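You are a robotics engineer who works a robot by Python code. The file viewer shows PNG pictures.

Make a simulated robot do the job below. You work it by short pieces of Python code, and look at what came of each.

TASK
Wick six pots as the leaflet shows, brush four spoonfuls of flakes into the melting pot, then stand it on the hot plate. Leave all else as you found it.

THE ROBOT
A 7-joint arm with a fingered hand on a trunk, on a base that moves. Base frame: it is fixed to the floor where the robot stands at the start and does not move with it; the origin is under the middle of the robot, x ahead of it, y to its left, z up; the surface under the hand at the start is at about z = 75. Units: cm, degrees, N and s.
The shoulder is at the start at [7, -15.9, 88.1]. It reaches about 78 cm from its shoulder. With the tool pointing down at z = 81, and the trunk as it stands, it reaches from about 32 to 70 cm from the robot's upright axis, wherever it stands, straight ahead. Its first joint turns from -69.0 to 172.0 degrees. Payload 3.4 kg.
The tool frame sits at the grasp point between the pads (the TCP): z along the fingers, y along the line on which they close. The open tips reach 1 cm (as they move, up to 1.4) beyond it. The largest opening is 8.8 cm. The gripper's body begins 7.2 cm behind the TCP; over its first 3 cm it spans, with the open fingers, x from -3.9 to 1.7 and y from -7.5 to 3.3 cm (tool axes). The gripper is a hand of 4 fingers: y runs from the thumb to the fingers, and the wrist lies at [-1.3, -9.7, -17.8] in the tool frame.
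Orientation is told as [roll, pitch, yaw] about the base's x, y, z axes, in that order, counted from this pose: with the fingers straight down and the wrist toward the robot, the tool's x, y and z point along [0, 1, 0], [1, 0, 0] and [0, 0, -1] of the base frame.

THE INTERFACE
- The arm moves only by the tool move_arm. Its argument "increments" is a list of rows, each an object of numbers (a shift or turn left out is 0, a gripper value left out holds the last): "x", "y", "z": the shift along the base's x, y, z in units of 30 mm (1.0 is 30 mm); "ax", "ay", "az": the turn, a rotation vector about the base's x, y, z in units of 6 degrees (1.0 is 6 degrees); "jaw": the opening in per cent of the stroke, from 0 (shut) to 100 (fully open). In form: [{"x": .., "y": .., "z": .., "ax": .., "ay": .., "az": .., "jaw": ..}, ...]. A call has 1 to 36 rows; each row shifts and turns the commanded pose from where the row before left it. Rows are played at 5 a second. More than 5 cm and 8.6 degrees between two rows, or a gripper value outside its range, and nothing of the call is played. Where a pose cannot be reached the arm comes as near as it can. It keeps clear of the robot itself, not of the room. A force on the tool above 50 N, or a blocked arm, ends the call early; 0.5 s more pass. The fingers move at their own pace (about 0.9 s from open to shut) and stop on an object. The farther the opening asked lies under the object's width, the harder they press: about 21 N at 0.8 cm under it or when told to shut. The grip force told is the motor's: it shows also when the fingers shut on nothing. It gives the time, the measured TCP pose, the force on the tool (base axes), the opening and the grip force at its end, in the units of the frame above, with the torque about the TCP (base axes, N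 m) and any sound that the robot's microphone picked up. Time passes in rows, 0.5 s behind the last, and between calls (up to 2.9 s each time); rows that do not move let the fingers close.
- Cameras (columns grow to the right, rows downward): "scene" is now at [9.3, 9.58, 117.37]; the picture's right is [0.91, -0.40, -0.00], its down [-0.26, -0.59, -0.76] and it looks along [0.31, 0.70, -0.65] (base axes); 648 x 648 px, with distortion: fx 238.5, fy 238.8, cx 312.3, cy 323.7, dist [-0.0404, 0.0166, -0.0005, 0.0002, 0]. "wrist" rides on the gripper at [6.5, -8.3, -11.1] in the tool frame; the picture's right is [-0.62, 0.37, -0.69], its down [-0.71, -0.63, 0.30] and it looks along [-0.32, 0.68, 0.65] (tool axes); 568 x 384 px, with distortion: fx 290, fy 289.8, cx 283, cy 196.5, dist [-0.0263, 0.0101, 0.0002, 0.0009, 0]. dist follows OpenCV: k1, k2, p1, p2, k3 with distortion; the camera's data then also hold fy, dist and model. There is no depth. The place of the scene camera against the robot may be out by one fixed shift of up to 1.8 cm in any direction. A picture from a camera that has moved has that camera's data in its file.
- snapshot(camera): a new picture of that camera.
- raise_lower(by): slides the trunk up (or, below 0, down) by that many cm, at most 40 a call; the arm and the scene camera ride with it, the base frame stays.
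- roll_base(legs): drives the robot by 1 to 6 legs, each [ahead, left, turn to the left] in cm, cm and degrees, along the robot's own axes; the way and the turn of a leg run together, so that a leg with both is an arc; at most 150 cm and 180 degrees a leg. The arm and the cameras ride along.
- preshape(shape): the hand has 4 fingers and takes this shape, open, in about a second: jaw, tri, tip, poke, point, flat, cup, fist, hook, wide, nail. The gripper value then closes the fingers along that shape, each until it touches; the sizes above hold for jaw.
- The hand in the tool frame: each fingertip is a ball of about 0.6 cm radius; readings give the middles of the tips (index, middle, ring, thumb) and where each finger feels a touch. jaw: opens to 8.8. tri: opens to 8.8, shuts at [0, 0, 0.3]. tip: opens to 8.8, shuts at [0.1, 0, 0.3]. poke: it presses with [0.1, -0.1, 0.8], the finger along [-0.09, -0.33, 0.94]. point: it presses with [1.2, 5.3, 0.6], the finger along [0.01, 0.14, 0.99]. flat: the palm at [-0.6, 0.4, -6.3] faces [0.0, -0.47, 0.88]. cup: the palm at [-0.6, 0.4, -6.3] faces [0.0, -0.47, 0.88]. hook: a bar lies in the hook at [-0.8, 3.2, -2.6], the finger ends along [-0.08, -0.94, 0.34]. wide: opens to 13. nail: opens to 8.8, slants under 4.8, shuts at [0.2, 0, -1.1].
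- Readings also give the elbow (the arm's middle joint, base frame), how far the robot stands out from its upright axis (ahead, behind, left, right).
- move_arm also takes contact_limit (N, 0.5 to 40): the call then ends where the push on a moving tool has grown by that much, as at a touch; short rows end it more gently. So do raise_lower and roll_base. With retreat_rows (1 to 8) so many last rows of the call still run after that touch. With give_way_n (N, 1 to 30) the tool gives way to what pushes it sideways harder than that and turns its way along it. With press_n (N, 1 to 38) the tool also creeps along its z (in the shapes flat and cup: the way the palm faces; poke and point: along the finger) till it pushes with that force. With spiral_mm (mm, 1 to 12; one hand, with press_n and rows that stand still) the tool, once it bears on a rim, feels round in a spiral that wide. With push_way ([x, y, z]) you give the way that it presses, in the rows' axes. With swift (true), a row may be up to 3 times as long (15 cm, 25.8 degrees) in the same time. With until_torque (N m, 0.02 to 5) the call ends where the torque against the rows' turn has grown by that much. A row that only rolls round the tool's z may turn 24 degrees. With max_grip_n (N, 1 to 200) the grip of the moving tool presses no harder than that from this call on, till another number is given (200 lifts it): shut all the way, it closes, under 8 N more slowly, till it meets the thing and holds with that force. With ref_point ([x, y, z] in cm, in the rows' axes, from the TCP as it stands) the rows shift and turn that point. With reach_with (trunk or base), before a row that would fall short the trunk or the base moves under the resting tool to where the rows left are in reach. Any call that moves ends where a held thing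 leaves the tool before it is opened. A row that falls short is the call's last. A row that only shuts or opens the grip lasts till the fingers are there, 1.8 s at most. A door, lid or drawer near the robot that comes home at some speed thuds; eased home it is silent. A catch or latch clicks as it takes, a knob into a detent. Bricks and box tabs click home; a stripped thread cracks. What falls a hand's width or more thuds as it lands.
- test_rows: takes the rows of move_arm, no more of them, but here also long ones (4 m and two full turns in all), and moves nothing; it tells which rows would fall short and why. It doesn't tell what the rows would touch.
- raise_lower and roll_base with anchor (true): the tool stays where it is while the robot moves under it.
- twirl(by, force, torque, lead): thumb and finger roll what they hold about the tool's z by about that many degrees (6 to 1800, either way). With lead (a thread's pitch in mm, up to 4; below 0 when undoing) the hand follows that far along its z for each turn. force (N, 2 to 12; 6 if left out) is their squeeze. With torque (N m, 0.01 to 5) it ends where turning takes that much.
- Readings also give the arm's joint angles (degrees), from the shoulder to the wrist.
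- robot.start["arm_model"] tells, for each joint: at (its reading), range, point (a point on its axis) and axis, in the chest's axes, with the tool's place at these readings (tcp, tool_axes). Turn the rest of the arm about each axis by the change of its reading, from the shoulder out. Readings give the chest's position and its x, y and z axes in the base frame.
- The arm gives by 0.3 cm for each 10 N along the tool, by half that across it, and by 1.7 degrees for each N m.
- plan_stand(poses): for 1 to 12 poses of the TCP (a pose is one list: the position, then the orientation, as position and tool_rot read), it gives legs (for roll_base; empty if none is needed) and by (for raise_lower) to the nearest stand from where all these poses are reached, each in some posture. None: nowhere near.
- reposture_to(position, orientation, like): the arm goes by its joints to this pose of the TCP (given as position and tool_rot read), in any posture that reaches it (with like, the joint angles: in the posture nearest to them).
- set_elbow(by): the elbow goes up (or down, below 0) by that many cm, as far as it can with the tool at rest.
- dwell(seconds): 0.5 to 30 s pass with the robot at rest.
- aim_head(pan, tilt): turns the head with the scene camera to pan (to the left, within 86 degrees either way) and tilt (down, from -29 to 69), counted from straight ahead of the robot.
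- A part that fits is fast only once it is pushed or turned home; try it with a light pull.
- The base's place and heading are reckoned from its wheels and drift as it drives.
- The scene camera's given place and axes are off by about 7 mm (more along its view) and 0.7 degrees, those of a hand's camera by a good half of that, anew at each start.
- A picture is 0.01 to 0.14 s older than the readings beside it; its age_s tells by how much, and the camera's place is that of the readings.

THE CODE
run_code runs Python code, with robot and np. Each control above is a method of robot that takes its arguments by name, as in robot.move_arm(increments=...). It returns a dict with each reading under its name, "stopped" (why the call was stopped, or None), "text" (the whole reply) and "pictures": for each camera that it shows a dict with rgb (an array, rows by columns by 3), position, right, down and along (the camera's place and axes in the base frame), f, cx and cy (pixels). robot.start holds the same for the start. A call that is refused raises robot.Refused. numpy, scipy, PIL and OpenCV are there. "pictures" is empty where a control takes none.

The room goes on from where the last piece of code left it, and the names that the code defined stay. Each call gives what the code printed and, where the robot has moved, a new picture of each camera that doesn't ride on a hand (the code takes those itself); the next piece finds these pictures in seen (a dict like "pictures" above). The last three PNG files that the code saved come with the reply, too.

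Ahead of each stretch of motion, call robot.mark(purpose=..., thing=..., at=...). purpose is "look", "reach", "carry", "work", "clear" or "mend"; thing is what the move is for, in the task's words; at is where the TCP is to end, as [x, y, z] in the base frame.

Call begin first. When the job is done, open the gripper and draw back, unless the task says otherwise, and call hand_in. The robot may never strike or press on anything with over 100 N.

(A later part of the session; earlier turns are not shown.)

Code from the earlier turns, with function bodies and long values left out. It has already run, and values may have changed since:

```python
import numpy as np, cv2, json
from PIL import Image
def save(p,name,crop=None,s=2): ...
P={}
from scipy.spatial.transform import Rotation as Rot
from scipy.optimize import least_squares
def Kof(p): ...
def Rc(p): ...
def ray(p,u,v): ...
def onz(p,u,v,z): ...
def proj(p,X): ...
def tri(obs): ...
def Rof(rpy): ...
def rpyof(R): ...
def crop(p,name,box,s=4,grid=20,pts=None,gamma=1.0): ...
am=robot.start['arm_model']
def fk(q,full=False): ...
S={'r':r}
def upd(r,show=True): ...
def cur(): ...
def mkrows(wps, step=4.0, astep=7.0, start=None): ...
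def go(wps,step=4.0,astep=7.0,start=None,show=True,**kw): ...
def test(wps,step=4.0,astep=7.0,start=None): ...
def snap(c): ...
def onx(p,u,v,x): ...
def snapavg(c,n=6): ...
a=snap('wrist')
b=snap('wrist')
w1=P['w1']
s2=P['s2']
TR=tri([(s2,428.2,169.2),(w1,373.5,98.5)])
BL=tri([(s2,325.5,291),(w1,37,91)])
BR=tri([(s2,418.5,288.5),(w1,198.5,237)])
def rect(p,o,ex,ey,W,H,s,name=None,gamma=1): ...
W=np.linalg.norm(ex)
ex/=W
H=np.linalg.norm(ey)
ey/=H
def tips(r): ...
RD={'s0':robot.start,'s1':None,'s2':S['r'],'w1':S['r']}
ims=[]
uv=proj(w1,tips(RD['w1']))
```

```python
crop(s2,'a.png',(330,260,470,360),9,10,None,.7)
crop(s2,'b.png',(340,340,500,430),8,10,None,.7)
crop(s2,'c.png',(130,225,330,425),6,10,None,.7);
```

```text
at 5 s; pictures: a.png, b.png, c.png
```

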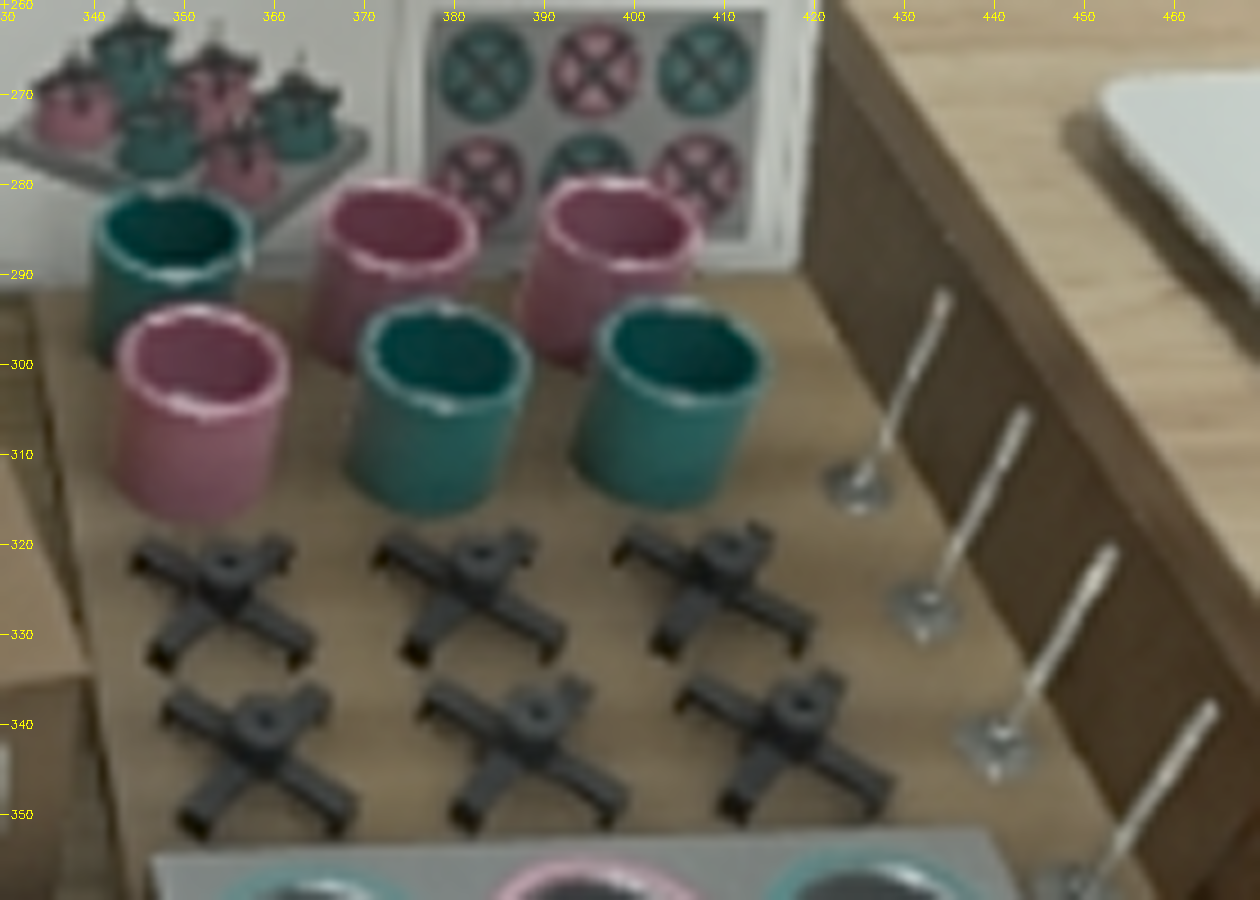

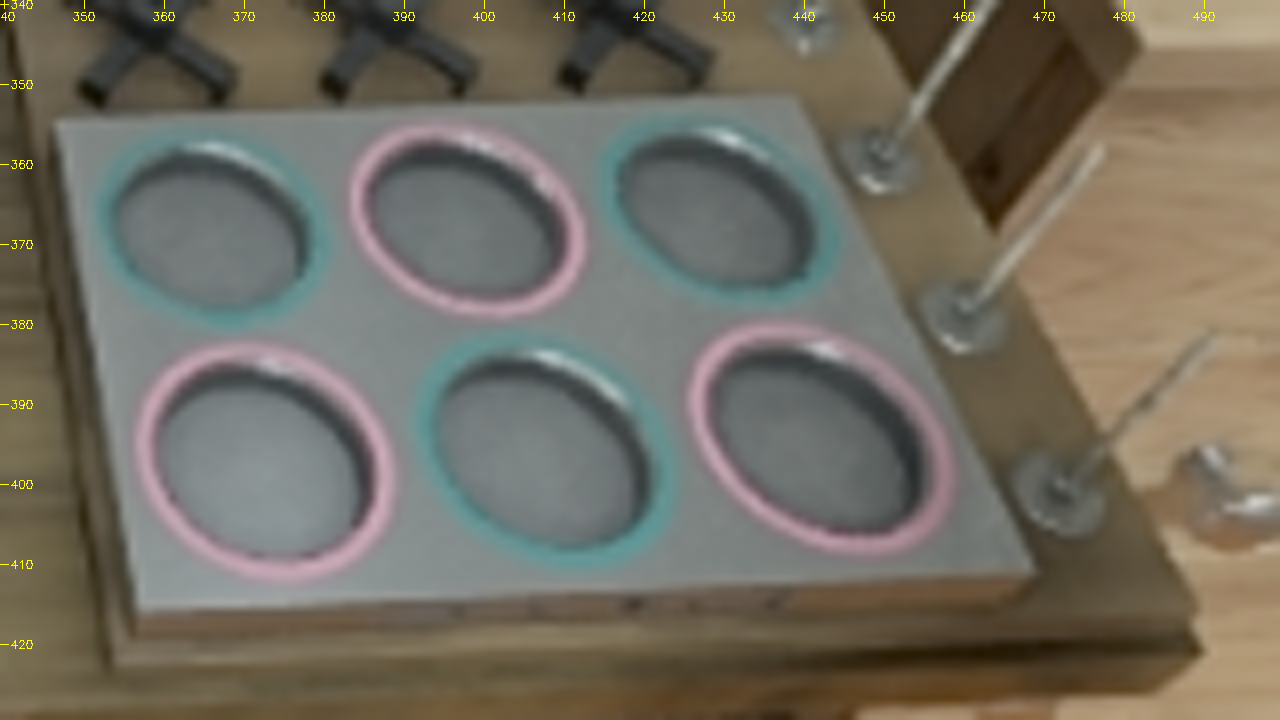

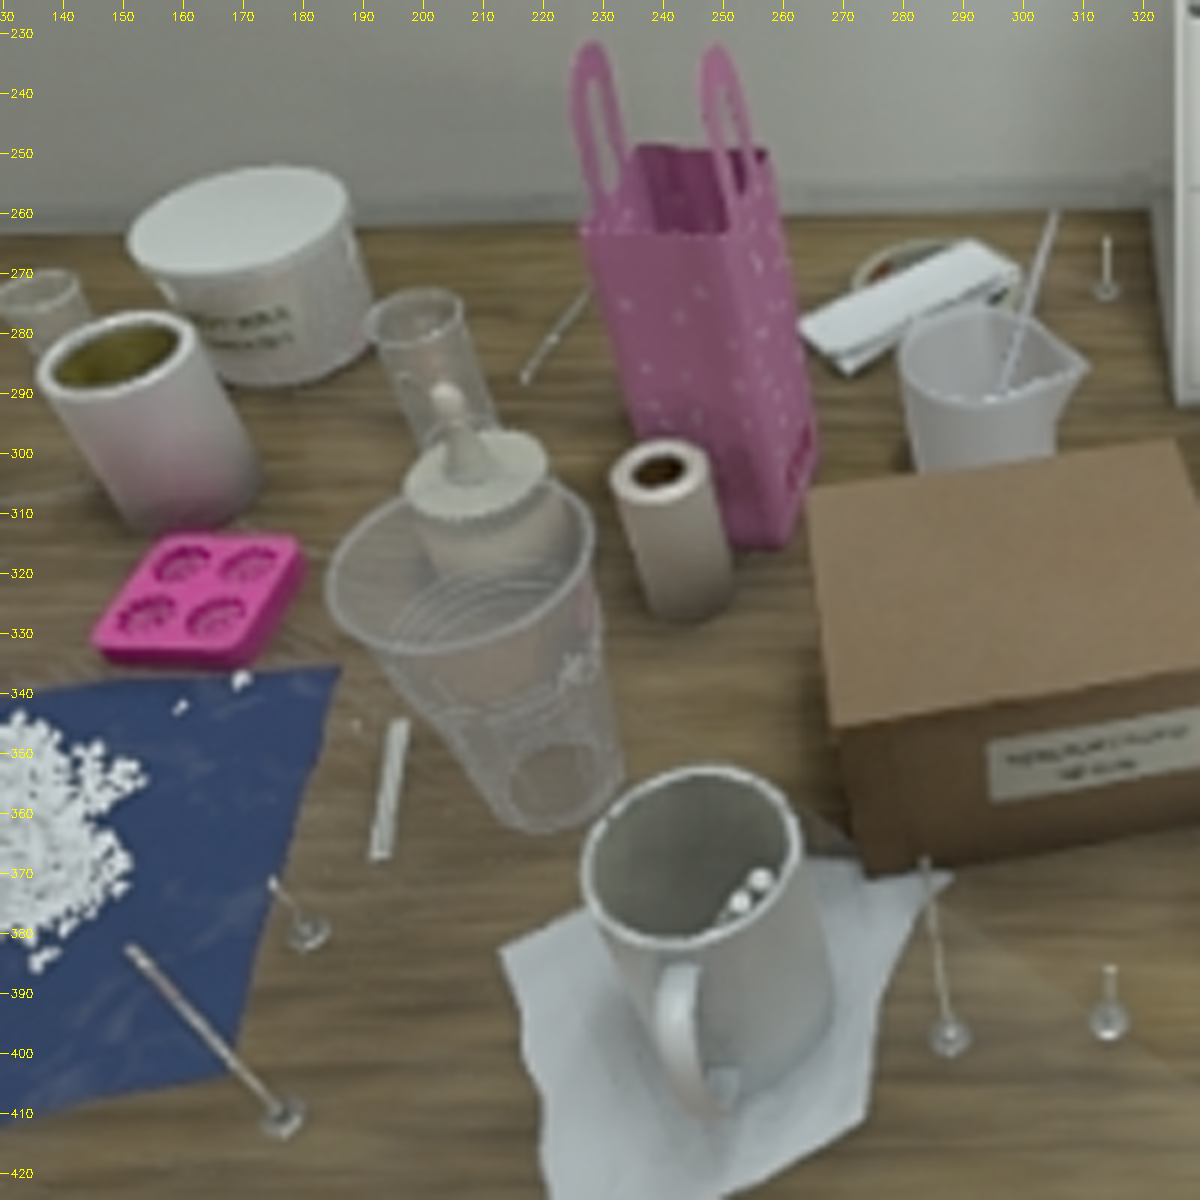

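```python
KIND={'s0':'s','s1':'s','s2':'s','w0':'w','w1':'w'}
OBS={}  # name -> list of (pic,u,v,sigma)
FIX=[]  # (pic,X,u,v,sigma)
def add(n,pic,u,v,sig=0.7): OBS.setdefault(n,[]).append((pic,u,v,sig))
def cp(x0,y0,s): return lambda X,Y:(x0+X/s-.5,y0+Y/s-.5)
A=cp(330,260,9);Wc=cp(0,70,4);C=cp(130,225,6);W0=cp(0,0,2);S0=cp(260,200,3);B=cp(340,340,8)
for n,a,b in [('potBL',(171,232),(220,214)),('potBM',(401,228),(425,397)),('potBR',(621,223),(607,555)),('potFM',(445,358),(246,535)),('potFR',(682,351),(462,704)),
 ('crBM',(482,554),(24,722)),('crBR',(728,547),(276,891)),('crFR',(803,705),(67,1106)),('wt1',(945,293),(641,865)),('wt2',(1025,412),(514,1039)),
 ('wb1',(861,480),(548,887)),('wb2',(928,603),(427,1039)),('wb3',(1001,738),(285,1220)),('lTL',(486,72),(699,357)),('lTM',(595,71),(774,431)),('lTR',(704,69),(847,503)),('lBR',(697,179),(780,560)),('lBL',(480,183),(629,418)),('lcBR',(800,268),(795,668))]:
    add(n,'s2',*A(*a),.4);add(n,'w1',*Wc(*b),.7)
add('lcTR','s2',428.2,169.2);add('lcTR','w1',373.5,98.5)
for n,a,b,c in [('roll',(661,471),(333,552),(806,541)),('hL',(595,42),(552,376),(1022,328)),('hR',(716,45),(610,452),(1142,381)),('stick',(524,382),(314,294),None),('bagc',(583,230),(433,453),None),('matc',(341,667),(20,461),(547,483)),('wbk',(1106,290),(590,487),None),('beak',(415,318),(281,267),(716,374)),('nip',(446,395),(250,406),None),
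 ('tA',(949,1035),None,(722,957)),('pA',(926,860),None,(855,905)),('tB',(1109,1020),None,(853,1096)),('pB',(1110,968),None,(904,1092)),('tC',(284,1117),None,(404,623)),('pC',(131,948),None,(441,533)),('tD',(309,932),None,(462,571)),('box1',(808,492),None,(914,637)),('box2',(833,725),None,(838,770))]:
    add(n,'s2',*C(*a),.6)
    if b: add(n,'w0',*W0(*b),1.)
    if c: add(n,'s0',*S0(*c),.7)
for k,uvs in dict(s0=[(603.9,279.5),(617.1,285.5),(633.9,288.7),(568.5,299)],s1=[(208.9,212.7),(217.9,213.1),(225.1,210.9),(192.7,238.3)],s2=[(452.1,196.9),(459.3,197.3),(467.7,195.5),(484.3,217.9)],w1=[(293.5,185.5),(306,202),(322.5,215),(216,343)]).items():
    for i,(X,(u,v)) in enumerate(zip(tips(RD[k]),uvs)): FIX.append((k,X,u,v,(1.0 if k[0]=='s' else 2.0)*(2 if i==3 else 1)))
CAL=np.zeros(15)
def corr(p,kind,c=None,dp=None):
    c=CAL if c is None else c
    q=dict(p);R=Rc(p)
    if kind=='s': t=c[0:3]+R.T@c[3:6];rv=c[6:9]
    else: t=R.T@c[9:12];rv=c[12:15]
    R2=Rot.from_rotvec(rv,degrees=True).as_matrix()@R
    if dp is not None:
        t=t+dp[:3];R2=Rot.from_rotvec(dp[3:],degrees=True).as_matrix()@R2
    q['position']=np.array(p['position'])+t;q['right'],q['down'],q['along']=R2
    return q
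def fproj(p,X):
    c=(np.atleast_2d(X)-p['position'])@Rc(p).T;x=c[:,0]/c[:,2];y=c[:,1]/c[:,2];k1,k2,p1,p2,k3=p['dist'];r2=x*x+y*y;g=1+k1*r2+k2*r2*r2
    return np.stack([p['f']*(x*g+2*p1*x*y+p2*(r2+2*x*x))+p['cx'],p['fy']*(y*g+p1*(r2+2*y*y)+2*p2*x*y)+p['cy']],1)
PRI=np.array([1,1,1,.4,.4,.6,.5,.5,.5,.25,.25,.35,.3,.3,.3])
PT={};DP={}
def BA(verbose=True):
    global CAL
    names=[n for n in OBS if len(OBS[n])>1];pics=sorted({o[0] for n in names for o in OBS[n]}|{f[0] for f in FIX})
    X0=[tri([(corr(P[k],k[0]),u,v) for k,u,v,s in OBS[n]])[0] for n in names]
    ob={k:[(i,u,v,s) for i,n in enumerate(names) for kk,u,v,s in OBS[n] if kk==k] for k in pics}
    ob={k:np.array(v).reshape(-1,4) for k,v in ob.items()}
    fx={k:np.array([list(X)+[u,v,s] for kk,X,u,v,s in FIX if kk==k]).reshape(-1,6) for k in pics}
    npc=len(pics)
    def res(x):
        c=x[:15];dp=x[15:15+6*npc].reshape(-1,6);X=x[15+6*npc:].reshape(-1,3);out=[c/PRI,(dp/np.array([.04,.04,.04,.06,.06,.06])).ravel()]
        for j,k in enumerate(pics):
            q=corr(P[k],k[0],c,dp[j]);o=ob[k]
            if len(o): out.append(((fproj(q,X[o[:,0].astype(int)])-o[:,1:3])/o[:,3:4]).ravel())
            f=fx[k]
            if len(f): out.append(((fproj(q,f[:,:3])-f[:,3:5])/f[:,5:6]).ravel())
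        return np.concatenate(out)
    sol=least_squares(res,np.concatenate([CAL,np.zeros(6*npc),np.ravel(X0)]),loss='soft_l1',f_scale=1.5)
    CAL=sol.x[:15];X=sol.x[15+6*npc:].reshape(-1,3)
    for j,k in enumerate(pics): DP[k]=sol.x[15+6*j:21+6*j]
    sd=np.sqrt(np.diag(np.linalg.inv(sol.jac.T@sol.jac)))
    print('cal',CAL,'\nsd ',sd[:15],'rms',np.sqrt(np.mean(sol.fun**2)))
    for i,n in enumerate(names):
        PT[n]=X[i]
        if verbose: print(n,X[i],sd[15+6*npc+3*i:][:3],[ (k,np.round(fproj(cam(k),X[i])[0]-[u,v],1).tolist()) for k,u,v,s in OBS[n]])
    if verbose:
        for k,X,u,v,s in FIX: print(k,np.round(fproj(cam(k),X)[0]-[u,v],1),end=' ')
def cam(k): return corr(P[k],k[0],None,DP.get(k))
BA()
```

```text
cal [-0.24 -0.75 -0.82 -0.17  0.55 -0.96  0.15 -0.35 -0.28  0.16 -0.02  0.03  0.05  0.09  0.08] 
sd  [0.16 0.31 0.65 0.13 0.48 0.45 0.2  0.22 0.17 0.1  0.1  0.15 0.23 0.22 0.2 ] rms 0.32622437531022175
potBL [ 62.57 -10.25  80.28] [0.22 0.1  0.22] [('s2', [0.0, 0.0]), ('w1', [0.0, -0.0])]
potBM [ 62.63 -16.67  80.38] [0.22 0.1  0.23] [('s2', [-0.1, -0.1]), ('w1', [0.0, 0.2])]
potBR [ 62.9  -22.99  80.32] [0.22 0.12 0.25] [('s2', [-0.0, -0.0]), ('w1', [0.0, 0.0])]
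potFM [ 57.02 -16.78  80.29] [0.18 0.09 0.22] [('s2', [-0.0, -0.0]), ('w1', [0.0, 0.0])]
potFR [ 57.19 -23.11  80.34] [0.18 0.11 0.23] [('s2', [0.1, 0.0]), ('w1', [-0.0, -0.1])]
crBM [ 51.67 -16.97  78.39] [0.17 0.1  0.22] [('s2', [-0.0, -0.0]), ('w1', [0.0, 0.1])]
crBR [ 51.86 -23.31  78.37] [0.16 0.11 0.23] [('s2', [0.2, 0.1]), ('w1', [-0.1, -0.2])]
crFR [ 46.65 -23.49  78.32] [0.15 0.11 0.22] [('s2', [-0.2, -0.1]), ('w1', [0.1, 0.2])]
wt1 [ 56.05 -28.72  83.11] [0.17 0.13 0.22] [('s2', [0.2, 0.1]), ('w1', [-0.1, -0.2])]
wt2 [ 51.46 -28.87  83.17] [0.15 0.12 0.21] [('s2', [0.1, 0.0]), ('w1', [-0.1, -0.1])]
wb1 [ 55.96 -28.65  76.84] [0.18 0.14 0.26] [('s2', [0.1, 0.0]), ('w1', [-0.1, -0.2])]
wb2 [ 51.36 -28.78  76.82] [0.16 0.13 0.25] [('s2', [-0.0, -0.0]), ('w1', [0.0, 0.0])]
wb3 [ 46.89 -28.95  76.75] [0.15 0.13 0.24] [('s2', [-0.1, -0.0]), ('w1', [0.1, 0.1])]
lTL [ 69.62 -20.53  80.98] [0.28 0.12 0.27] [('s2', [0.0, 0.0]), ('w1', [-0.0, -0.1])]
lTM [ 69.67 -23.82  81.01] [0.29 0.14 0.28] [('s2', [-0.0, -0.0]), ('w1', [0.0, 0.1])]
lTR [ 69.76 -27.19  81.02] [0.3  0.16 0.29] [('s2', [0.0, 0.0]), ('w1', [-0.0, -0.0])]
lBR [ 68.12 -27.29  78.17] [0.29 0.16 0.3 ] [('s2', [-0.0, -0.0]), ('w1', [0.0, 0.0])]
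lBL [ 67.96 -20.54  78.15] [0.27 0.13 0.28] [('s2', [-0.1, -0.0]), ('w1', [0.0, 0.1])]
lcBR [ 66.78 -30.74  75.82] [0.29 0.19 0.33] [('s2', [-0.2, -0.1]), ('w1', [0.1, 0.3])]
lcTR [ 81.95 -30.26 101.56] [1.07 0.37 0.33] [('s2', [0.0, 0.0]), ('w1', [0.0, -0.0])]
roll [54.47 15.14 81.58] [0.19 0.1  0.2 ] [('s2', [-0.1, -0.1]), ('w0', [1.0, 0.2]), ('s0', [-0.7, 0.1])]
hL [61.23 15.98 94.91] [0.21 0.08 0.14] [('s2', [-0.2, 0.1]), ('w0', [-0.0, -0.1]), ('s0', [0.1, 0.1])]
hR [60.73 11.64 94.99] [0.2  0.07 0.13] [('s2', [0.3, 0.0]), ('w0', [-0.2, 0.1]), ('s0', [-0.0, -0.3])]
stick [69.13 26.07 74.93] [0.42 0.19 0.45] [('s2', [0.4, -0.4]), ('w0', [-0.8, -0.0])]
bagc [57.47 16.66 89.93] [0.19 0.1  0.19] [('s2', [0.0, -0.1]), ('w0', [-0.1, 0.0])]
matc [50.67 28.22 74.94] [0.19 0.14 0.28] [('s2', [0.3, 0.1]), ('w0', [-0.7, -0.3]), ('s0', [1.0, 0.1])]
wbk [75.75 -1.72 75.31] [0.46 0.2  0.38] [('s2', [-0.1, 0.1]), ('w0', [0.2, -0.0])]
beak [64.28 27.62 81.69] [0.3  0.15 0.28] [('s2', [-0.2, 0.3]), ('w0', [0.3, 0.0]), ('s0', [0.0, -0.1])]
nip [56.32 23.16 83.69] [0.2  0.12 0.26] [('s2', [-0.3, 0.2]), ('w0', [0.4, 0.0])]
tA [34.96  3.61 75.45] [0.43 0.16 0.7 ] [('s2', [-0.0, -0.0]), ('s0', [-0.0, 0.0])]
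pA [35.17  3.54 84.51] [0.36 0.15 0.46] [('s2', [0.0, 0.1]), ('s0', [0.1, -0.1])]
tB [35.46 -1.28 75.47] [0.45 0.19 0.72] [('s2', [-0.1, -0.2]), ('s0', [-0.1, 0.2])]
pB [35.62 -1.33 78.19] [0.43 0.18 0.63] [('s2', [0.1, 0.1]), ('s0', [0.1, -0.1])]
tC [32.42 23.27 75.41] [0.44 0.41 0.79] [('s2', [-0.1, -0.3]), ('s0', [-0.3, 0.5])]
pC [32.56 23.43 84.57] [0.37 0.35 0.52] [('s2', [-0.0, -0.0]), ('s0', [-0.0, 0.1])]
tD [38.6  24.78 75.45] [0.55 0.43 0.79] [('s2', [0.0, 0.1]), ('s0', [0.1, -0.1])]
box1 [50.55  8.77 83.84] [0.68 0.12 0.54] [('s2', [0.1, 0.2]), ('s0', [0.1, -0.2])]
box2 [40.01  6.6  84.19] [0.45 0.13 0.48] [('s2', [0.1, 0.2]), ('s0', [0.1, -0.1])]
s0 [-0.2  1.2] s0 [-0.3  0.5] s0 [ 0.9 -0.4] s0 [-1.6 -0.2] s1 [ 0.4 -0.1] s1 [-0.6 -0. ] s1 [-0.5 -0.3] s1 [-0.5 -0.9] s2 [ 0.  -0.1] s2 [0.  0.2] s2 [ 0.2 -0.3] s2 [-1.1  0.1] w1 [0.2 0.5] w1 [-0.5 -0.1] w1 [0.2 0.1] w1 [ 1.7 -1.3]
at 5 s; pictures: none, as the robot has not moved
```

```python
def top(p,z,box,s=40,name=None,gamma=.8,grid=1,pts=None):
    # box x0,x1,y0,y1 ; picture: up = +x, left = +y
    x0,x1,y0,y1=box
    im=rect(p,[x1,y1,z],[0,-1,0],[-1,0,0],y1-y0,x1-x0,s,None,gamma).copy()
    if grid:
        for x in np.arange(np.ceil(x0),x1,grid):
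            Y=int((x1-x)*s);cv2.line(im,(0,Y),(10,Y),(255,255,0),1);cv2.putText(im,f'{x:g}',(12,Y+4),0,.4,(255,255,0),1)
        for y in np.arange(np.ceil(y0),y1,grid):
            X=int((y1-y)*s);cv2.line(im,(X,0),(X,10),(255,255,0),1);cv2.putText(im,f'{y:g}',(X-10,22),0,.4,(255,255,0),1)
    if pts is not None:
        for q in pts:
            c=(int((y1-q[1])*s),int((x1-q[0])*s))
            cv2.circle(im,c,2,(0,255,0),-1)
            if len(q)>2: cv2.circle(im,c,int(q[2]*s),(0,255,0),1)
    if name: Image.fromarray(im).save(name)
    return im
c2=cam('s2');c1=cam('w1')
def vert(p,ub,ut,z0):
    b=onz(p,*ub,z0);o,d=ray(p,*ut);t=((b[:2]-o[:2])@d[:2])/(d[:2]@d[:2]);return b,(o+d*t)
print('tray corner',vert(c2,B(136,637),B(139,611),76.1),vert(c2,B(1022,600),B(1036,571),76.1))
print('board corner',vert(c2,B(1203,650),B(1199,606),75))
print('chest corner',vert(c2,A(800,268),A(836,0),76.1), onz(c2,*B(997,228),76.1))
print('chest top',tri([(c2,421.5,256.5),(c1,*cp(180,140,5)(495,187))]), tri([(c2,*A(1105,85)),(c1,*cp(180,140,5)(455,580))]))
top(c2,77.5,(29,46,-34,-5),40,'a.png')
top(c2,80.3,(52,67,-28,-6),40,'b.png')
a=top(c1,77.1,(42,58,-33,-12),40);b=top(c1,80.3,(52,68,-28,-7),40);Image.fromarray(np.hstack([a,b])).save('c.png')
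```

```text
tray corner (array([30.43, -8.37, 76.1 ]), array([30.47, -8.28, 77.31])) (array([ 30.88, -27.71,  76.1 ]), array([ 31.05, -27.6 ,  77.15]))
board corner (array([ 30.16, -31.94,  75.  ]), array([ 30.73, -31.63,  75.97]))
chest corner (array([ 66.37, -30.57,  76.1 ]), array([ 67.15, -29.1 ,  84.88])) [ 40.42 -31.52  76.1 ]
chest top (array([ 86.94, -37.18,  75.62]), [array([-4. , -2.9]), array([0.1, 8.3])]) (array([ 70.58, -40.4 ,  79.95]), [array([0.1, 0. ]), array([-0.1, -0.2])])
at 5 s; pictures: a.png, b.png, c.png
```

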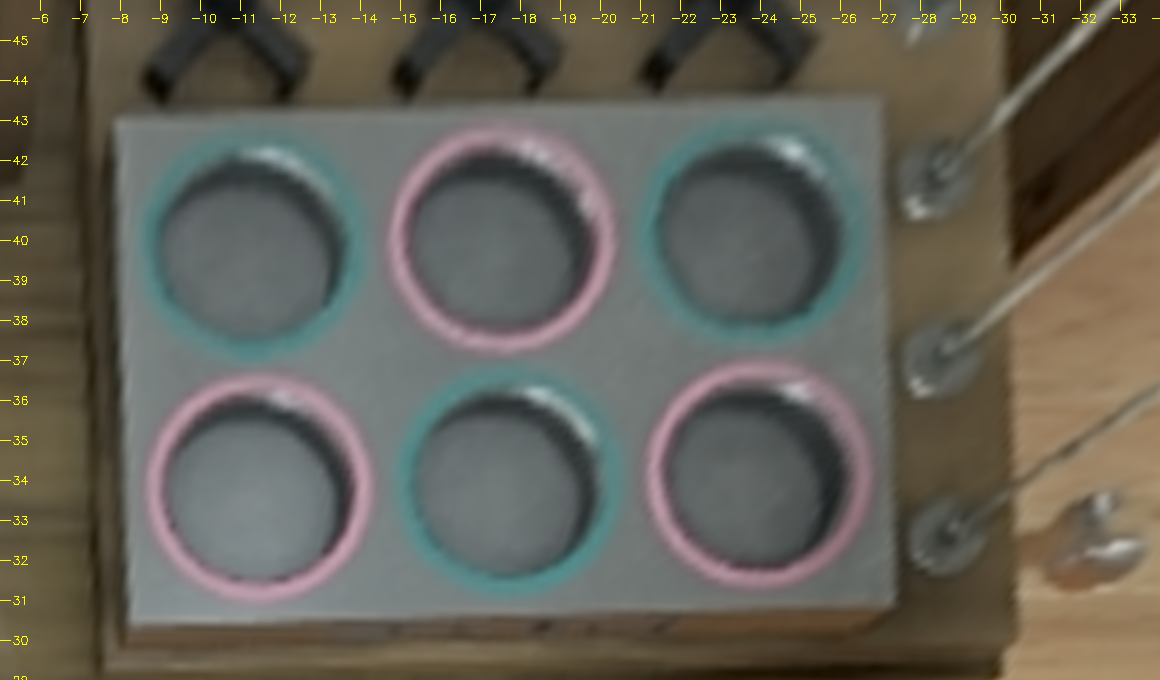

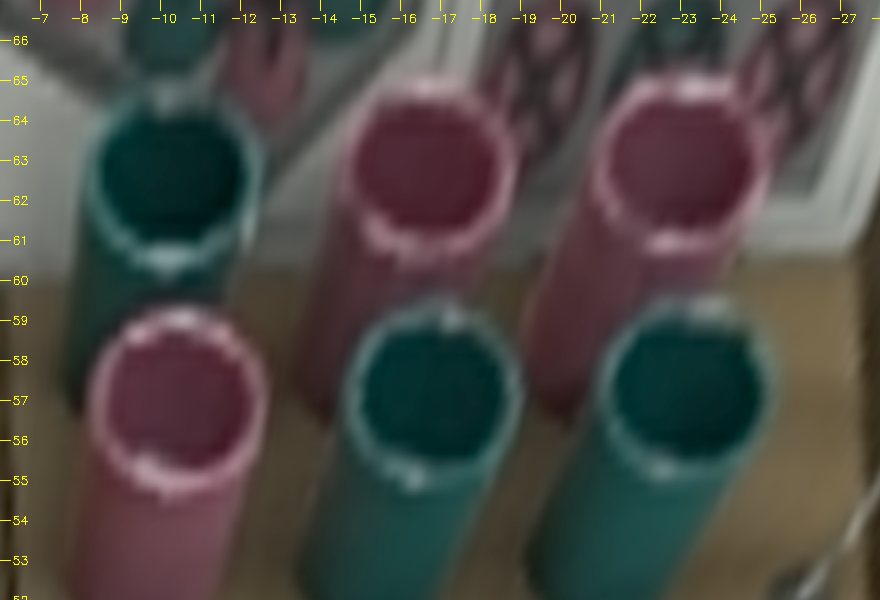

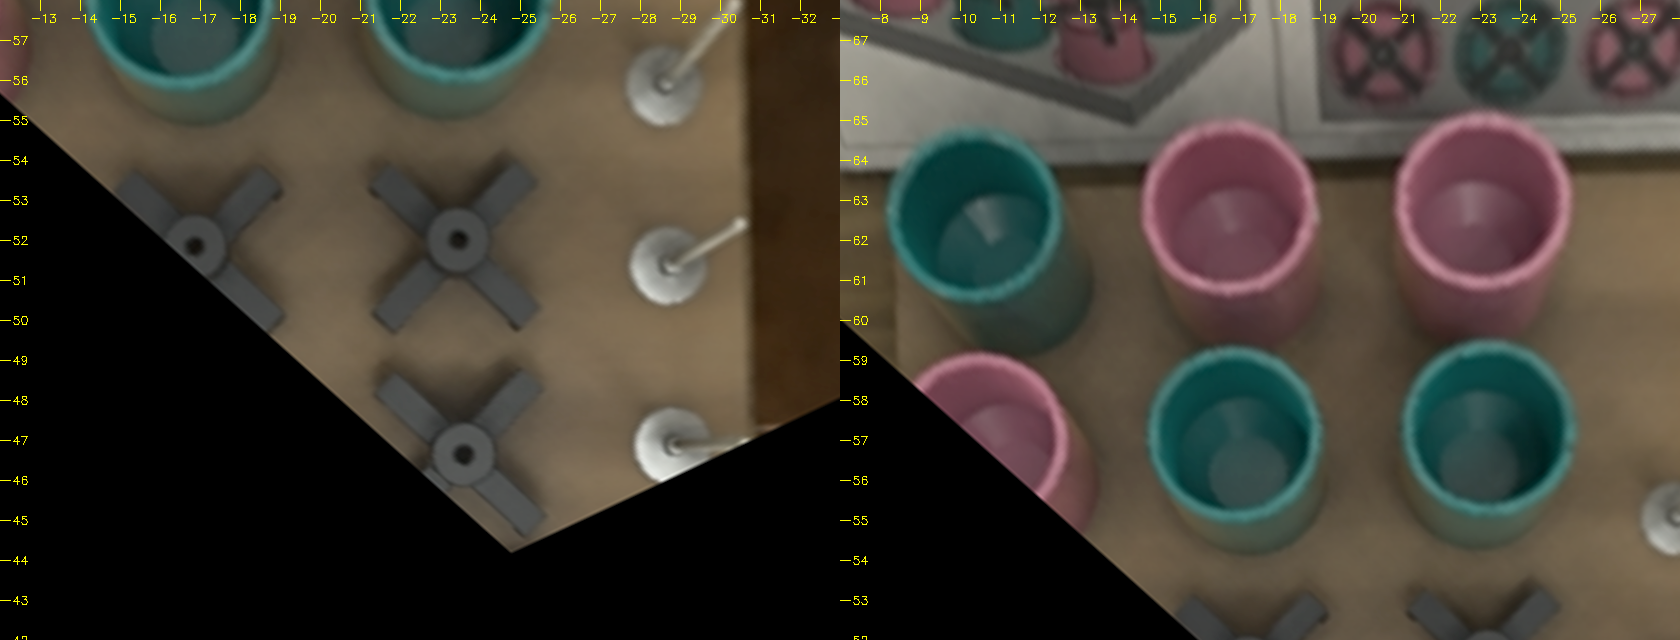

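```python
c0=cam('w0')
o1,d1=ray(c0,*W0(502,579));o2,d2=ray(c0,*W0(566,560));n=np.cross(d1,d2)
o,d=ray(c2,*C(1055,213));print('stick top',o+d*((o1-o)@n)/(d@n))
print('beaker rim',tri([(c2,*C(975,357)),(c0,*W0(530,560))]))
print('box',[onz(c2,u,v,84) for u,v in [(264.2,306.5),(325.3,298.3),(338.8,334.3),(268.3,345.3)]])
for tgt in ([57,-10.4,79.3],[62.7,-10.3,79.3],[62.9,-23,79.3],[34,-11.5,79.5],[34.3,-24,79.5]):
    print(tgt);test([dict(p=[50,-18,88],R=[0,0,-45]),dict(p=[tgt[0],tgt[1],86]),dict(p=tgt)])
robot.mark(purpose="reach", thing="pink pot", at=[56.9,-10.4,79.2])
r=upd(robot.preshape(shape='tri'));print(r['fingertips'])
P['w2']=snapavg('wrist',3);save(P['w2'],'a.png',None,2)
```

```text
stick top [66.04  0.53 85.42]
beaker rim (array([62.6 ,  3.92, 80.71]), [array([-0.1,  0.1]), array([ 0.2, -0. ])])
box [array([50.42,  8.74, 84.  ]), array([52.92, -3.82, 84.  ]), array([42.67, -5.78, 84.  ]), array([40.21,  6.67, 84.  ])]
[57, -10.4, 79.3]
12 every row is in reach
fingertips at the last pose, as now bent (base frame): [[60.8, -13.6, 79.0], [59.9, -14.7, 78.9], [58.9, -15.7, 79.2], [53.5, -7.0, 79.0]]
[62.7, -10.3, 79.3]
13 every row is in reach
fingertips at the last pose, as now bent (base frame): [[66.6, -13.6, 79.0], [65.7, -14.6, 78.9], [64.7, -15.6, 79.2], [59.2, -6.9, 79.1]]
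[62.9, -23, 79.3]
13 every row is in reach
fingertips at the last pose, as now bent (base frame): [[66.7, -26.2, 79.0], [65.8, -27.3, 78.9], [64.8, -28.3, 79.2], [59.4, -19.6, 79.1]]
[34, -11.5, 79.5]
14 every row is in reach
fingertips at the last pose, as now bent (base frame): [[37.9, -14.7, 79.2], [36.9, -15.8, 79.1], [35.9, -16.8, 79.4], [30.5, -8.1, 79.3]]
[34.3, -24, 79.5]
14 would fall short: row 14 (row 14: joint 4 at its end (1 is at the shoulder); short by 3.0 cm and 0.0 degrees; the last pose is in reach with the trunk moved by -5.0 cm; with reach_with the robot looks for a place from which the rows are in reach)
fingertips at the last pose, as now bent (base frame): [[38.2, -27.2, 79.2], [37.2, -28.3, 79.1], [36.2, -29.3, 79.4], [30.8, -20.6, 79.3]]
stopped: None | t=6.1 position=[54.77, -27.03, 102.19] tool_rot=[0.1, 0.1, 0.0] wrist_force=[0.1, 0.1, 0.2] torque=[-0.01, 0.01, 0.02] gripper_width=8.64 finger_force=0.1
    joint angles: [136.0, 47.0, 79.3, 65.4, 97.2, 88.9, -162.2]
    elbow: [21.93, -34.45, 103.02]
[[0.71, 4.88, 0.17], [-0.65, 5.02, 0.28], [-2.09, -0.64, -4.07], [-0.01, -4.94, 0.17]]
at 6 s; pictures: scene, a.png
```

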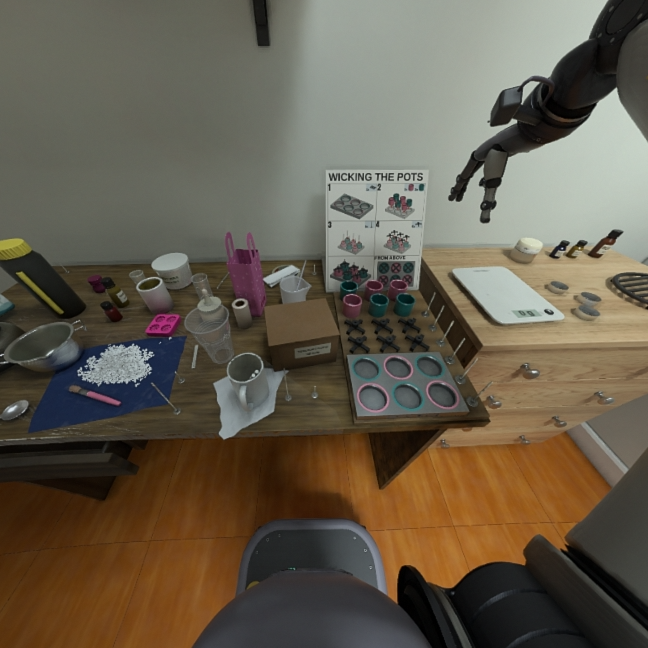

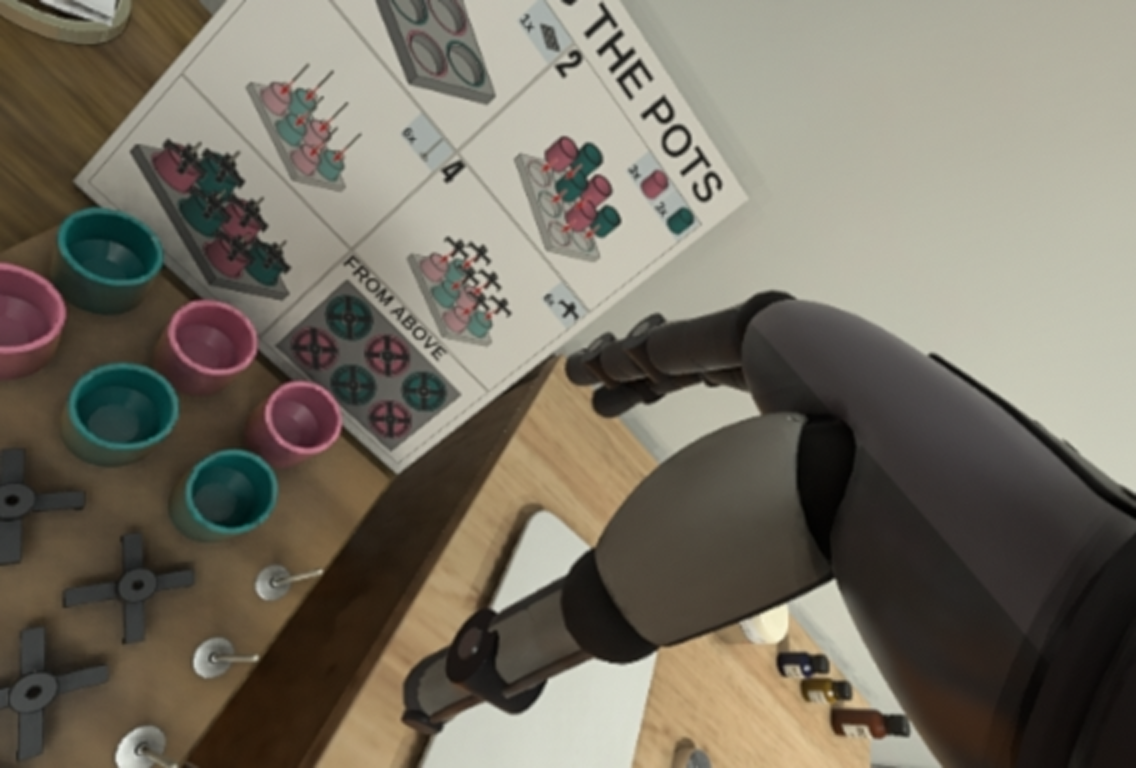

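```python
LO=np.array([a for a,b in am['range']]);HI=np.array([b for a,b in am['range']])
_ax=np.array(am['axis']);_ax/=np.linalg.norm(_ax,axis=1)[:,None];_pt=np.array(am['point']);_at=np.array(am['at']);_tcp=np.array(am['tcp']);_TA=np.array(am['tool_axes']).T
def rod(a,t):
    K=np.array([[0,-a[2],a[1]],[a[2],0,-a[0]],[-a[1],a[0],0]]);return np.eye(3)+np.sin(t)*K+(1-np.cos(t))*K@K
def fkj(q):
    R=np.eye(3);t=np.zeros(3);pts=[];axs=[]
    for i in range(7):
        pts.append(R@_pt[i]+t);axs.append(R@_ax[i]);Ri=rod(_ax[i],np.radians(q[i]-_at[i]));t=t+R@(_pt[i]-Ri@_pt[i]);R=R@Ri
    p=R@_tcp+t;pts=np.array(pts);axs=np.array(axs)
    J=np.vstack([np.cross(axs,p-pts).T,axs.T*20])*np.pi/180
    return p,R@_TA,pts,J
def ik(p,R,q0,it=120,null=True):
    q=np.array(q0,float)
    for k in range(it):
        pp,RR,pts,J=fkj(q)
        e=np.concatenate([p-pp,Rot.from_matrix(R@RR.T).as_rotvec()*20])
        Ji=J.T@np.linalg.inv(J@J.T+1e-4*np.eye(6))
        dq=Ji@e
        if null and k<it-15:
            m=(q-(LO+HI)/2)/((HI-LO)/2);g=-np.sign(m)*np.abs(m)**7;g=g/(np.linalg.norm(g)+.05)*3
            dq+=(np.eye(7)-Ji@J)@g
        dq*=min(1,15/np.abs(dq).max());q=np.clip(q+dq,LO,HI)
    pp,RR,pts,J=fkj(q);e=np.linalg.norm(np.concatenate([p-pp,Rot.from_matrix(R@RR.T).as_rotvec()*20]))
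    return q,e,np.minimum(q-LO,HI-q).min(),pts
poses=[([62.6,-10.3,79.3],-45),([62.9,-23,79.3],-45),([34,-11.5,79.5],-45),([34.3,-24,79.5],-45),([33.5,-29.3,82],-45),([56,-28.7,82],-45),([52,-23.3,77.8],0),([46.4,-10.7,77.8],0),([34,-11.5,82],0),([34.3,-24,82],0),([34.3,-24,82],-90),([52,-10.7,78],-90)]
q0=r['joint angles']
for dz in (-8,0,20,28,33):
    print('trunk',dz)
    for pos,yaw in poses:
        q,e,m,pts=ik(np.array(pos)-[0,0,88.16+dz],Rof([0,0,yaw]),q0,70)
        print('  ',pos,yaw,np.round(q),'err %.1f margin %.0f'%(e,m),'elbow',np.round(pts[3]+[0,0,88.16+dz]))
```

```text
trunk -8
   [62.6, -10.3, 79.3] -45 [127.  13.  56.  61.  96.  84. -96.] err 0.0 margin 31 elbow [ 30. -20.  96.]
   [62.9, -23, 79.3] -45 [ 128.   30.   55.   66.   89.   81. -106.] err 0.0 margin 34 elbow [ 28. -28.  94.]
   [34, -11.5, 79.5] -45 [151.  45.  70. 134. 107. 103. -59.] err 0.0 margin 10 elbow [ 18. -34.  99.]
   [34.3, -24, 79.5] -45 [148.  75.  72. 137.  90. 114. -83.] err 0.0 margin 1 elbow [ 13. -42.  88.]
   [33.5, -29.3, 82] -45 [153.  84.  72. 133.  86. 115. -98.] err 1.8 margin 0 elbow [ 10. -43.  85.]
   [56, -28.7, 82] -45 [ 137.   48.   58.   84.   83.   88. -107.] err 0.0 margin 27 elbow [ 22. -35.  94.]
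   [52, -23.3, 77.8] 0 [ 126.   66.   75.  105.   86.   74. -141.] err 0.0 margin 31 elbow [ 19. -40.  88.]
   [46.4, -10.7, 77.8] 0 [ 130.   54.   76.  120.   85.   79. -114.] err 0.0 margin 24 elbow [ 22. -37.  92.]
   [34, -11.5, 82] 0 [ 140.   64.   88.  137.  101.   93. -107.] err 0.0 margin 7 elbow [ 16. -40.  91.]
   [34.3, -24, 82] 0 [ 135.   89.   93.  133.   98.   98. -135.] err 0.0 margin 11 elbow [  9. -44.  83.]
   [34.3, -24, 82] -90 [169.  49.  42. 122. 112. 115. -44.] err 0.0 margin 0 elbow [ 13. -36.  99.]
   [52, -10.7, 78] -90 [138.   9.  43.  75. 118. 102. -51.] err 0.0 margin 13 elbow [ 27. -18. 100.]
trunk 0
   [62.6, -10.3, 79.3] -45 [122.  16.  53.  70.  90.  78. -87.] err 0.0 margin 37 elbow [ 31. -21. 101.]
   [62.9, -23, 79.3] -45 [122.  34.  53.  74.  83.  74. -97.] err 0.0 margin 41 elbow [ 29. -29. 100.]
   [34, -11.5, 79.5] -45 [143.  44.  64. 143.  96.  97. -48.] err 0.0 margin 1 elbow [ 21. -33. 105.]
   [34.3, -24, 79.5] -45 [138.  82.  67. 144.  77. 108. -78.] err 1.7 margin 0 elbow [ 12. -43.  92.]
   [33.5, -29.3, 82] -45 [134.  93.  78. 144.  75. 112. -95.] err 0.0 margin 0 elbow [  8. -44.  89.]
   [56, -28.7, 82] -45 [130.  52.  56.  93.  77.  82. -99.] err 0.0 margin 33 elbow [ 22. -37.  99.]
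   [52, -23.3, 77.8] 0 [ 122.   69.   67.  111.   77.   65. -135.] err 0.0 margin 33 elbow [ 18. -41.  94.]
   [46.4, -10.7, 77.8] 0 [ 124.   56.   68.  126.   73.   72. -106.] err 0.0 margin 18 elbow [ 22. -38.  97.]
   [34, -11.5, 82] 0 [ 135.   69.   79.  144.   88.   86. -101.] err 2.9 margin 0 elbow [ 16. -41.  97.]
   [34.3, -24, 82] 0 [ 131.   99.   82.  144.   87.   89. -135.] err 0.0 margin 0 elbow [  6. -44.  87.]
   [34.3, -24, 82] -90 [158.  54.  41. 132. 104. 110. -34.] err 0.0 margin 5 elbow [ 16. -38. 104.]
   [52, -10.7, 78] -90 [131.  10.  43.  82. 114.  95. -42.] err 0.0 margin 20 elbow [ 29. -19. 105.]
trunk 20
   [62.6, -10.3, 79.3] -45 [ 98.  15.  52.  68.  72.  67. -72.] err 0.0 margin 38 elbow [ 35. -21. 110.]
   [62.9, -23, 79.3] -45 [ 99.  32.  51.  73.  67.  60. -80.] err 0.0 margin 55 elbow [ 32. -29. 110.]
   [34, -11.5, 79.5] -45 [109.  32.  45. 141.  56.  90. -22.] err 0.0 margin 3 elbow [ 31. -29. 114.]
   [34.3, -24, 79.5] -45 [108.  77.  41. 144.  33.  88. -57.] err 1.0 margin 0 elbow [ 15. -43. 109.]
   [33.5, -29.3, 82] -45 [112.  99.  46. 144.  32.  86. -80.] err 2.0 margin 0 elbow [  5. -44. 105.]
   [56, -28.7, 82] -45 [109.  51.  48.  95.  59.  64. -79.] err 0.0 margin 49 elbow [ 26. -36. 113.]
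   [52, -23.3, 77.8] 0 [ 110.   60.   41.  107.   47.   36. -106.] err 0.0 margin 37 elbow [ 22. -39. 111.]
   [46.4, -10.7, 77.8] 0 [100.  49.  53. 122.  36.  58. -84.] err 0.0 margin 22 elbow [ 27. -36. 110.]
   [34, -11.5, 82] 0 [104.  66.  50. 144.  30.  75. -81.] err 6.6 margin 0 elbow [ 20. -41. 110.]
   [34.3, -24, 82] 0 [ 108.  107.   51.  144.   39.   58. -126.] err 2.6 margin 0 elbow [  2. -43. 105.]
   [34.3, -24, 82] -90 [124.  50.  33. 134.  76.  90. -12.] err 0.0 margin 10 elbow [ 24. -36. 117.]
   [52, -10.7, 78] -90 [104.   9.  42.  79.  98.  83. -28.] err 0.0 margin 32 elbow [ 35. -18. 113.]
trunk 28
   [62.6, -10.3, 79.3] -45 [ 84.  12.  57.  58.  63.  64. -71.] err 0.0 margin 35 elbow [ 34. -19. 112.]
   [62.9, -23, 79.3] -45 [ 87.  28.  53.  62.  62.  54. -78.] err 0.0 margin 51 elbow [ 33. -27. 113.]
   [34, -11.5, 79.5] -45 [ 97.  25.  38. 131.  46.  85. -15.] err 0.0 margin 13 elbow [ 33. -26. 117.]
   [34.3, -24, 79.5] -45 [ 95.  65.  36. 135.  23.  81. -43.] err 0.0 margin 9 elbow [ 20. -41. 115.]
   [33.5, -29.3, 82] -45 [105.  86.  33. 138.  20.  76. -62.] err 0.0 margin 6 elbow [ 11. -44. 115.]
   [56, -28.7, 82] -45 [ 97.  47.  48.  88.  52.  57. -71.] err 0.0 margin 56 elbow [ 28. -35. 117.]
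   [52, -23.3, 77.8] 0 [ 95.  54.  43.  98.  31.  31. -91.] err 0.0 margin 46 elbow [ 25. -37. 116.]
   [46.4, -10.7, 77.8] 0 [ 88.  44.  51. 113.  24.  54. -76.] err 0.0 margin 31 elbow [ 29. -34. 114.]
   [34, -11.5, 82] 0 [ 89.  58.  45. 142.  12.  72. -71.] err 0.0 margin 2 elbow [ 24. -38. 114.]
   [34.3, -24, 82] 0 [ 105.   95.   34.  138.   16.   47. -106.] err 0.0 margin 6 elbow [  7. -44. 114.]
   [34.3, -24, 82] -90 [110.  42.  29. 127.  68.  81.  -5.] err 0.0 margin 17 elbow [ 28. -34. 121.]
   [52, -10.7, 78] -90 [ 90.   7.  45.  68.  89.  81. -27.] err 0.0 margin 30 elbow [ 35. -18. 114.]
trunk 33
   [62.6, -10.3, 79.3] -45 [ 75.   9.  61.  46.  58.  61. -73.] err 0.0 margin 32 elbow [ 34. -18. 112.]
   [62.9, -23, 79.3] -45 [ 78.  24.  55.  52.  60.  50. -78.] err 0.0 margin 47 elbow [ 33. -25. 114.]
   [34, -11.5, 79.5] -45 [ 89.  21.  35. 123.  41.  83. -13.] err 0.0 margin 21 elbow [ 34. -24. 119.]
   [34.3, -24, 79.5] -45 [ 87.  58.  36. 126.  19.  77. -35.] err 0.0 margin 18 elbow [ 23. -39. 118.]
   [33.5, -29.3, 82] -45 [ 97.  75.  30. 130.  15.  71. -48.] err 0.0 margin 14 elbow [ 16. -42. 120.]
   [56, -28.7, 82] -45 [ 89.  43.  49.  82.  48.  53. -68.] err 0.0 margin 62 elbow [ 29. -34. 119.]
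   [52, -23.3, 77.8] 0 [ 84.  50.  48.  90.  23.  28. -85.] err 0.0 margin 54 elbow [ 26. -36. 117.]
   [46.4, -10.7, 77.8] 0 [ 80.  40.  51. 105.  17.  51. -72.] err 0.0 margin 39 elbow [ 29. -32. 115.]
   [34, -11.5, 82] 0 [ 81.  53.  45. 134.   5.  70. -67.] err 0.0 margin 10 elbow [ 25. -37. 116.]
   [34.3, -24, 82] 0 [100.  81.  26. 130.  -0.  44. -82.] err 0.0 margin 14 elbow [ 13. -43. 120.]
   [34.3, -24, 82] -90 [101.  37.  29. 119.  65.  76.  -1.] err 0.0 margin 25 elbow [ 30. -32. 123.]
   [52, -10.7, 78] -90 [ 80.   6.  49.  58.  82.  80. -29.] err 0.0 margin 29 elbow [ 34. -17. 114.]
at 6 s; pictures: none, as the robot has not moved
```

```python
robot.mark(purpose="reach", thing="pink pot", at=[56.9,-10.4,79.3])
r=upd(robot.raise_lower(by=31,anchor=True))
P['s3']=snapavg('scene');RD['s3']=r
r=go([dict(p=[56,-14,92],R=[0,0,-43],jaw=64),dict(p=[56.9,-10.4,85.5])])
print(r['fingertips'],r['chest position'])
P['w3']=snapavg('wrist',4);RD['w3']=r;P['s4']=snapavg('scene',4);RD['s4']=r
crop(P['w3'],'a.png',(0,0,568,384),2.5,20,None,.8)
crop(P['s3'],'b.png',(280,270,460,500),5,10,None,.8);
```

```text
stopped: None | t=11.2 position=[54.78, -27.04, 102.14] tool_rot=[0.1, 0.1, 0.0] wrist_force=[0.2, 0.6, -0.2] torque=[0.02, -0.02, 0.02] gripper_width=8.64 finger_force=0.0
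    joint angles: [113.4, 69.1, 63.8, 103.1, 73.9, 53.8, -139.5]
    elbow: [19.03, -41.04, 122.72]
stopped: None | t=13.7 position=[57.01, -10.41, 85.57] tool_rot=[-0.4, -0.1, -43.0] wrist_force=[0.0, -0.8, -0.5] torque=[0.01, -0.06, 0.02] gripper_width=5.61 finger_force=0.1
    joint angles: [88.4, 24.7, 62.3, 84.3, 53.9, 75.1, -63.1]
    elbow: [33.52, -25.25, 117.3]
    joints allow a turn about the tool's z of: [70.0, -70.0]
[[0.65, 3.35, 0.3], [-0.71, 3.42, 0.27], [-2.13, -0.64, -4.6], [0.02, -3.48, 0.4]] [0.09, -0.09, 119.23]
at 14 s; pictures: scene, a.png, b.png
```

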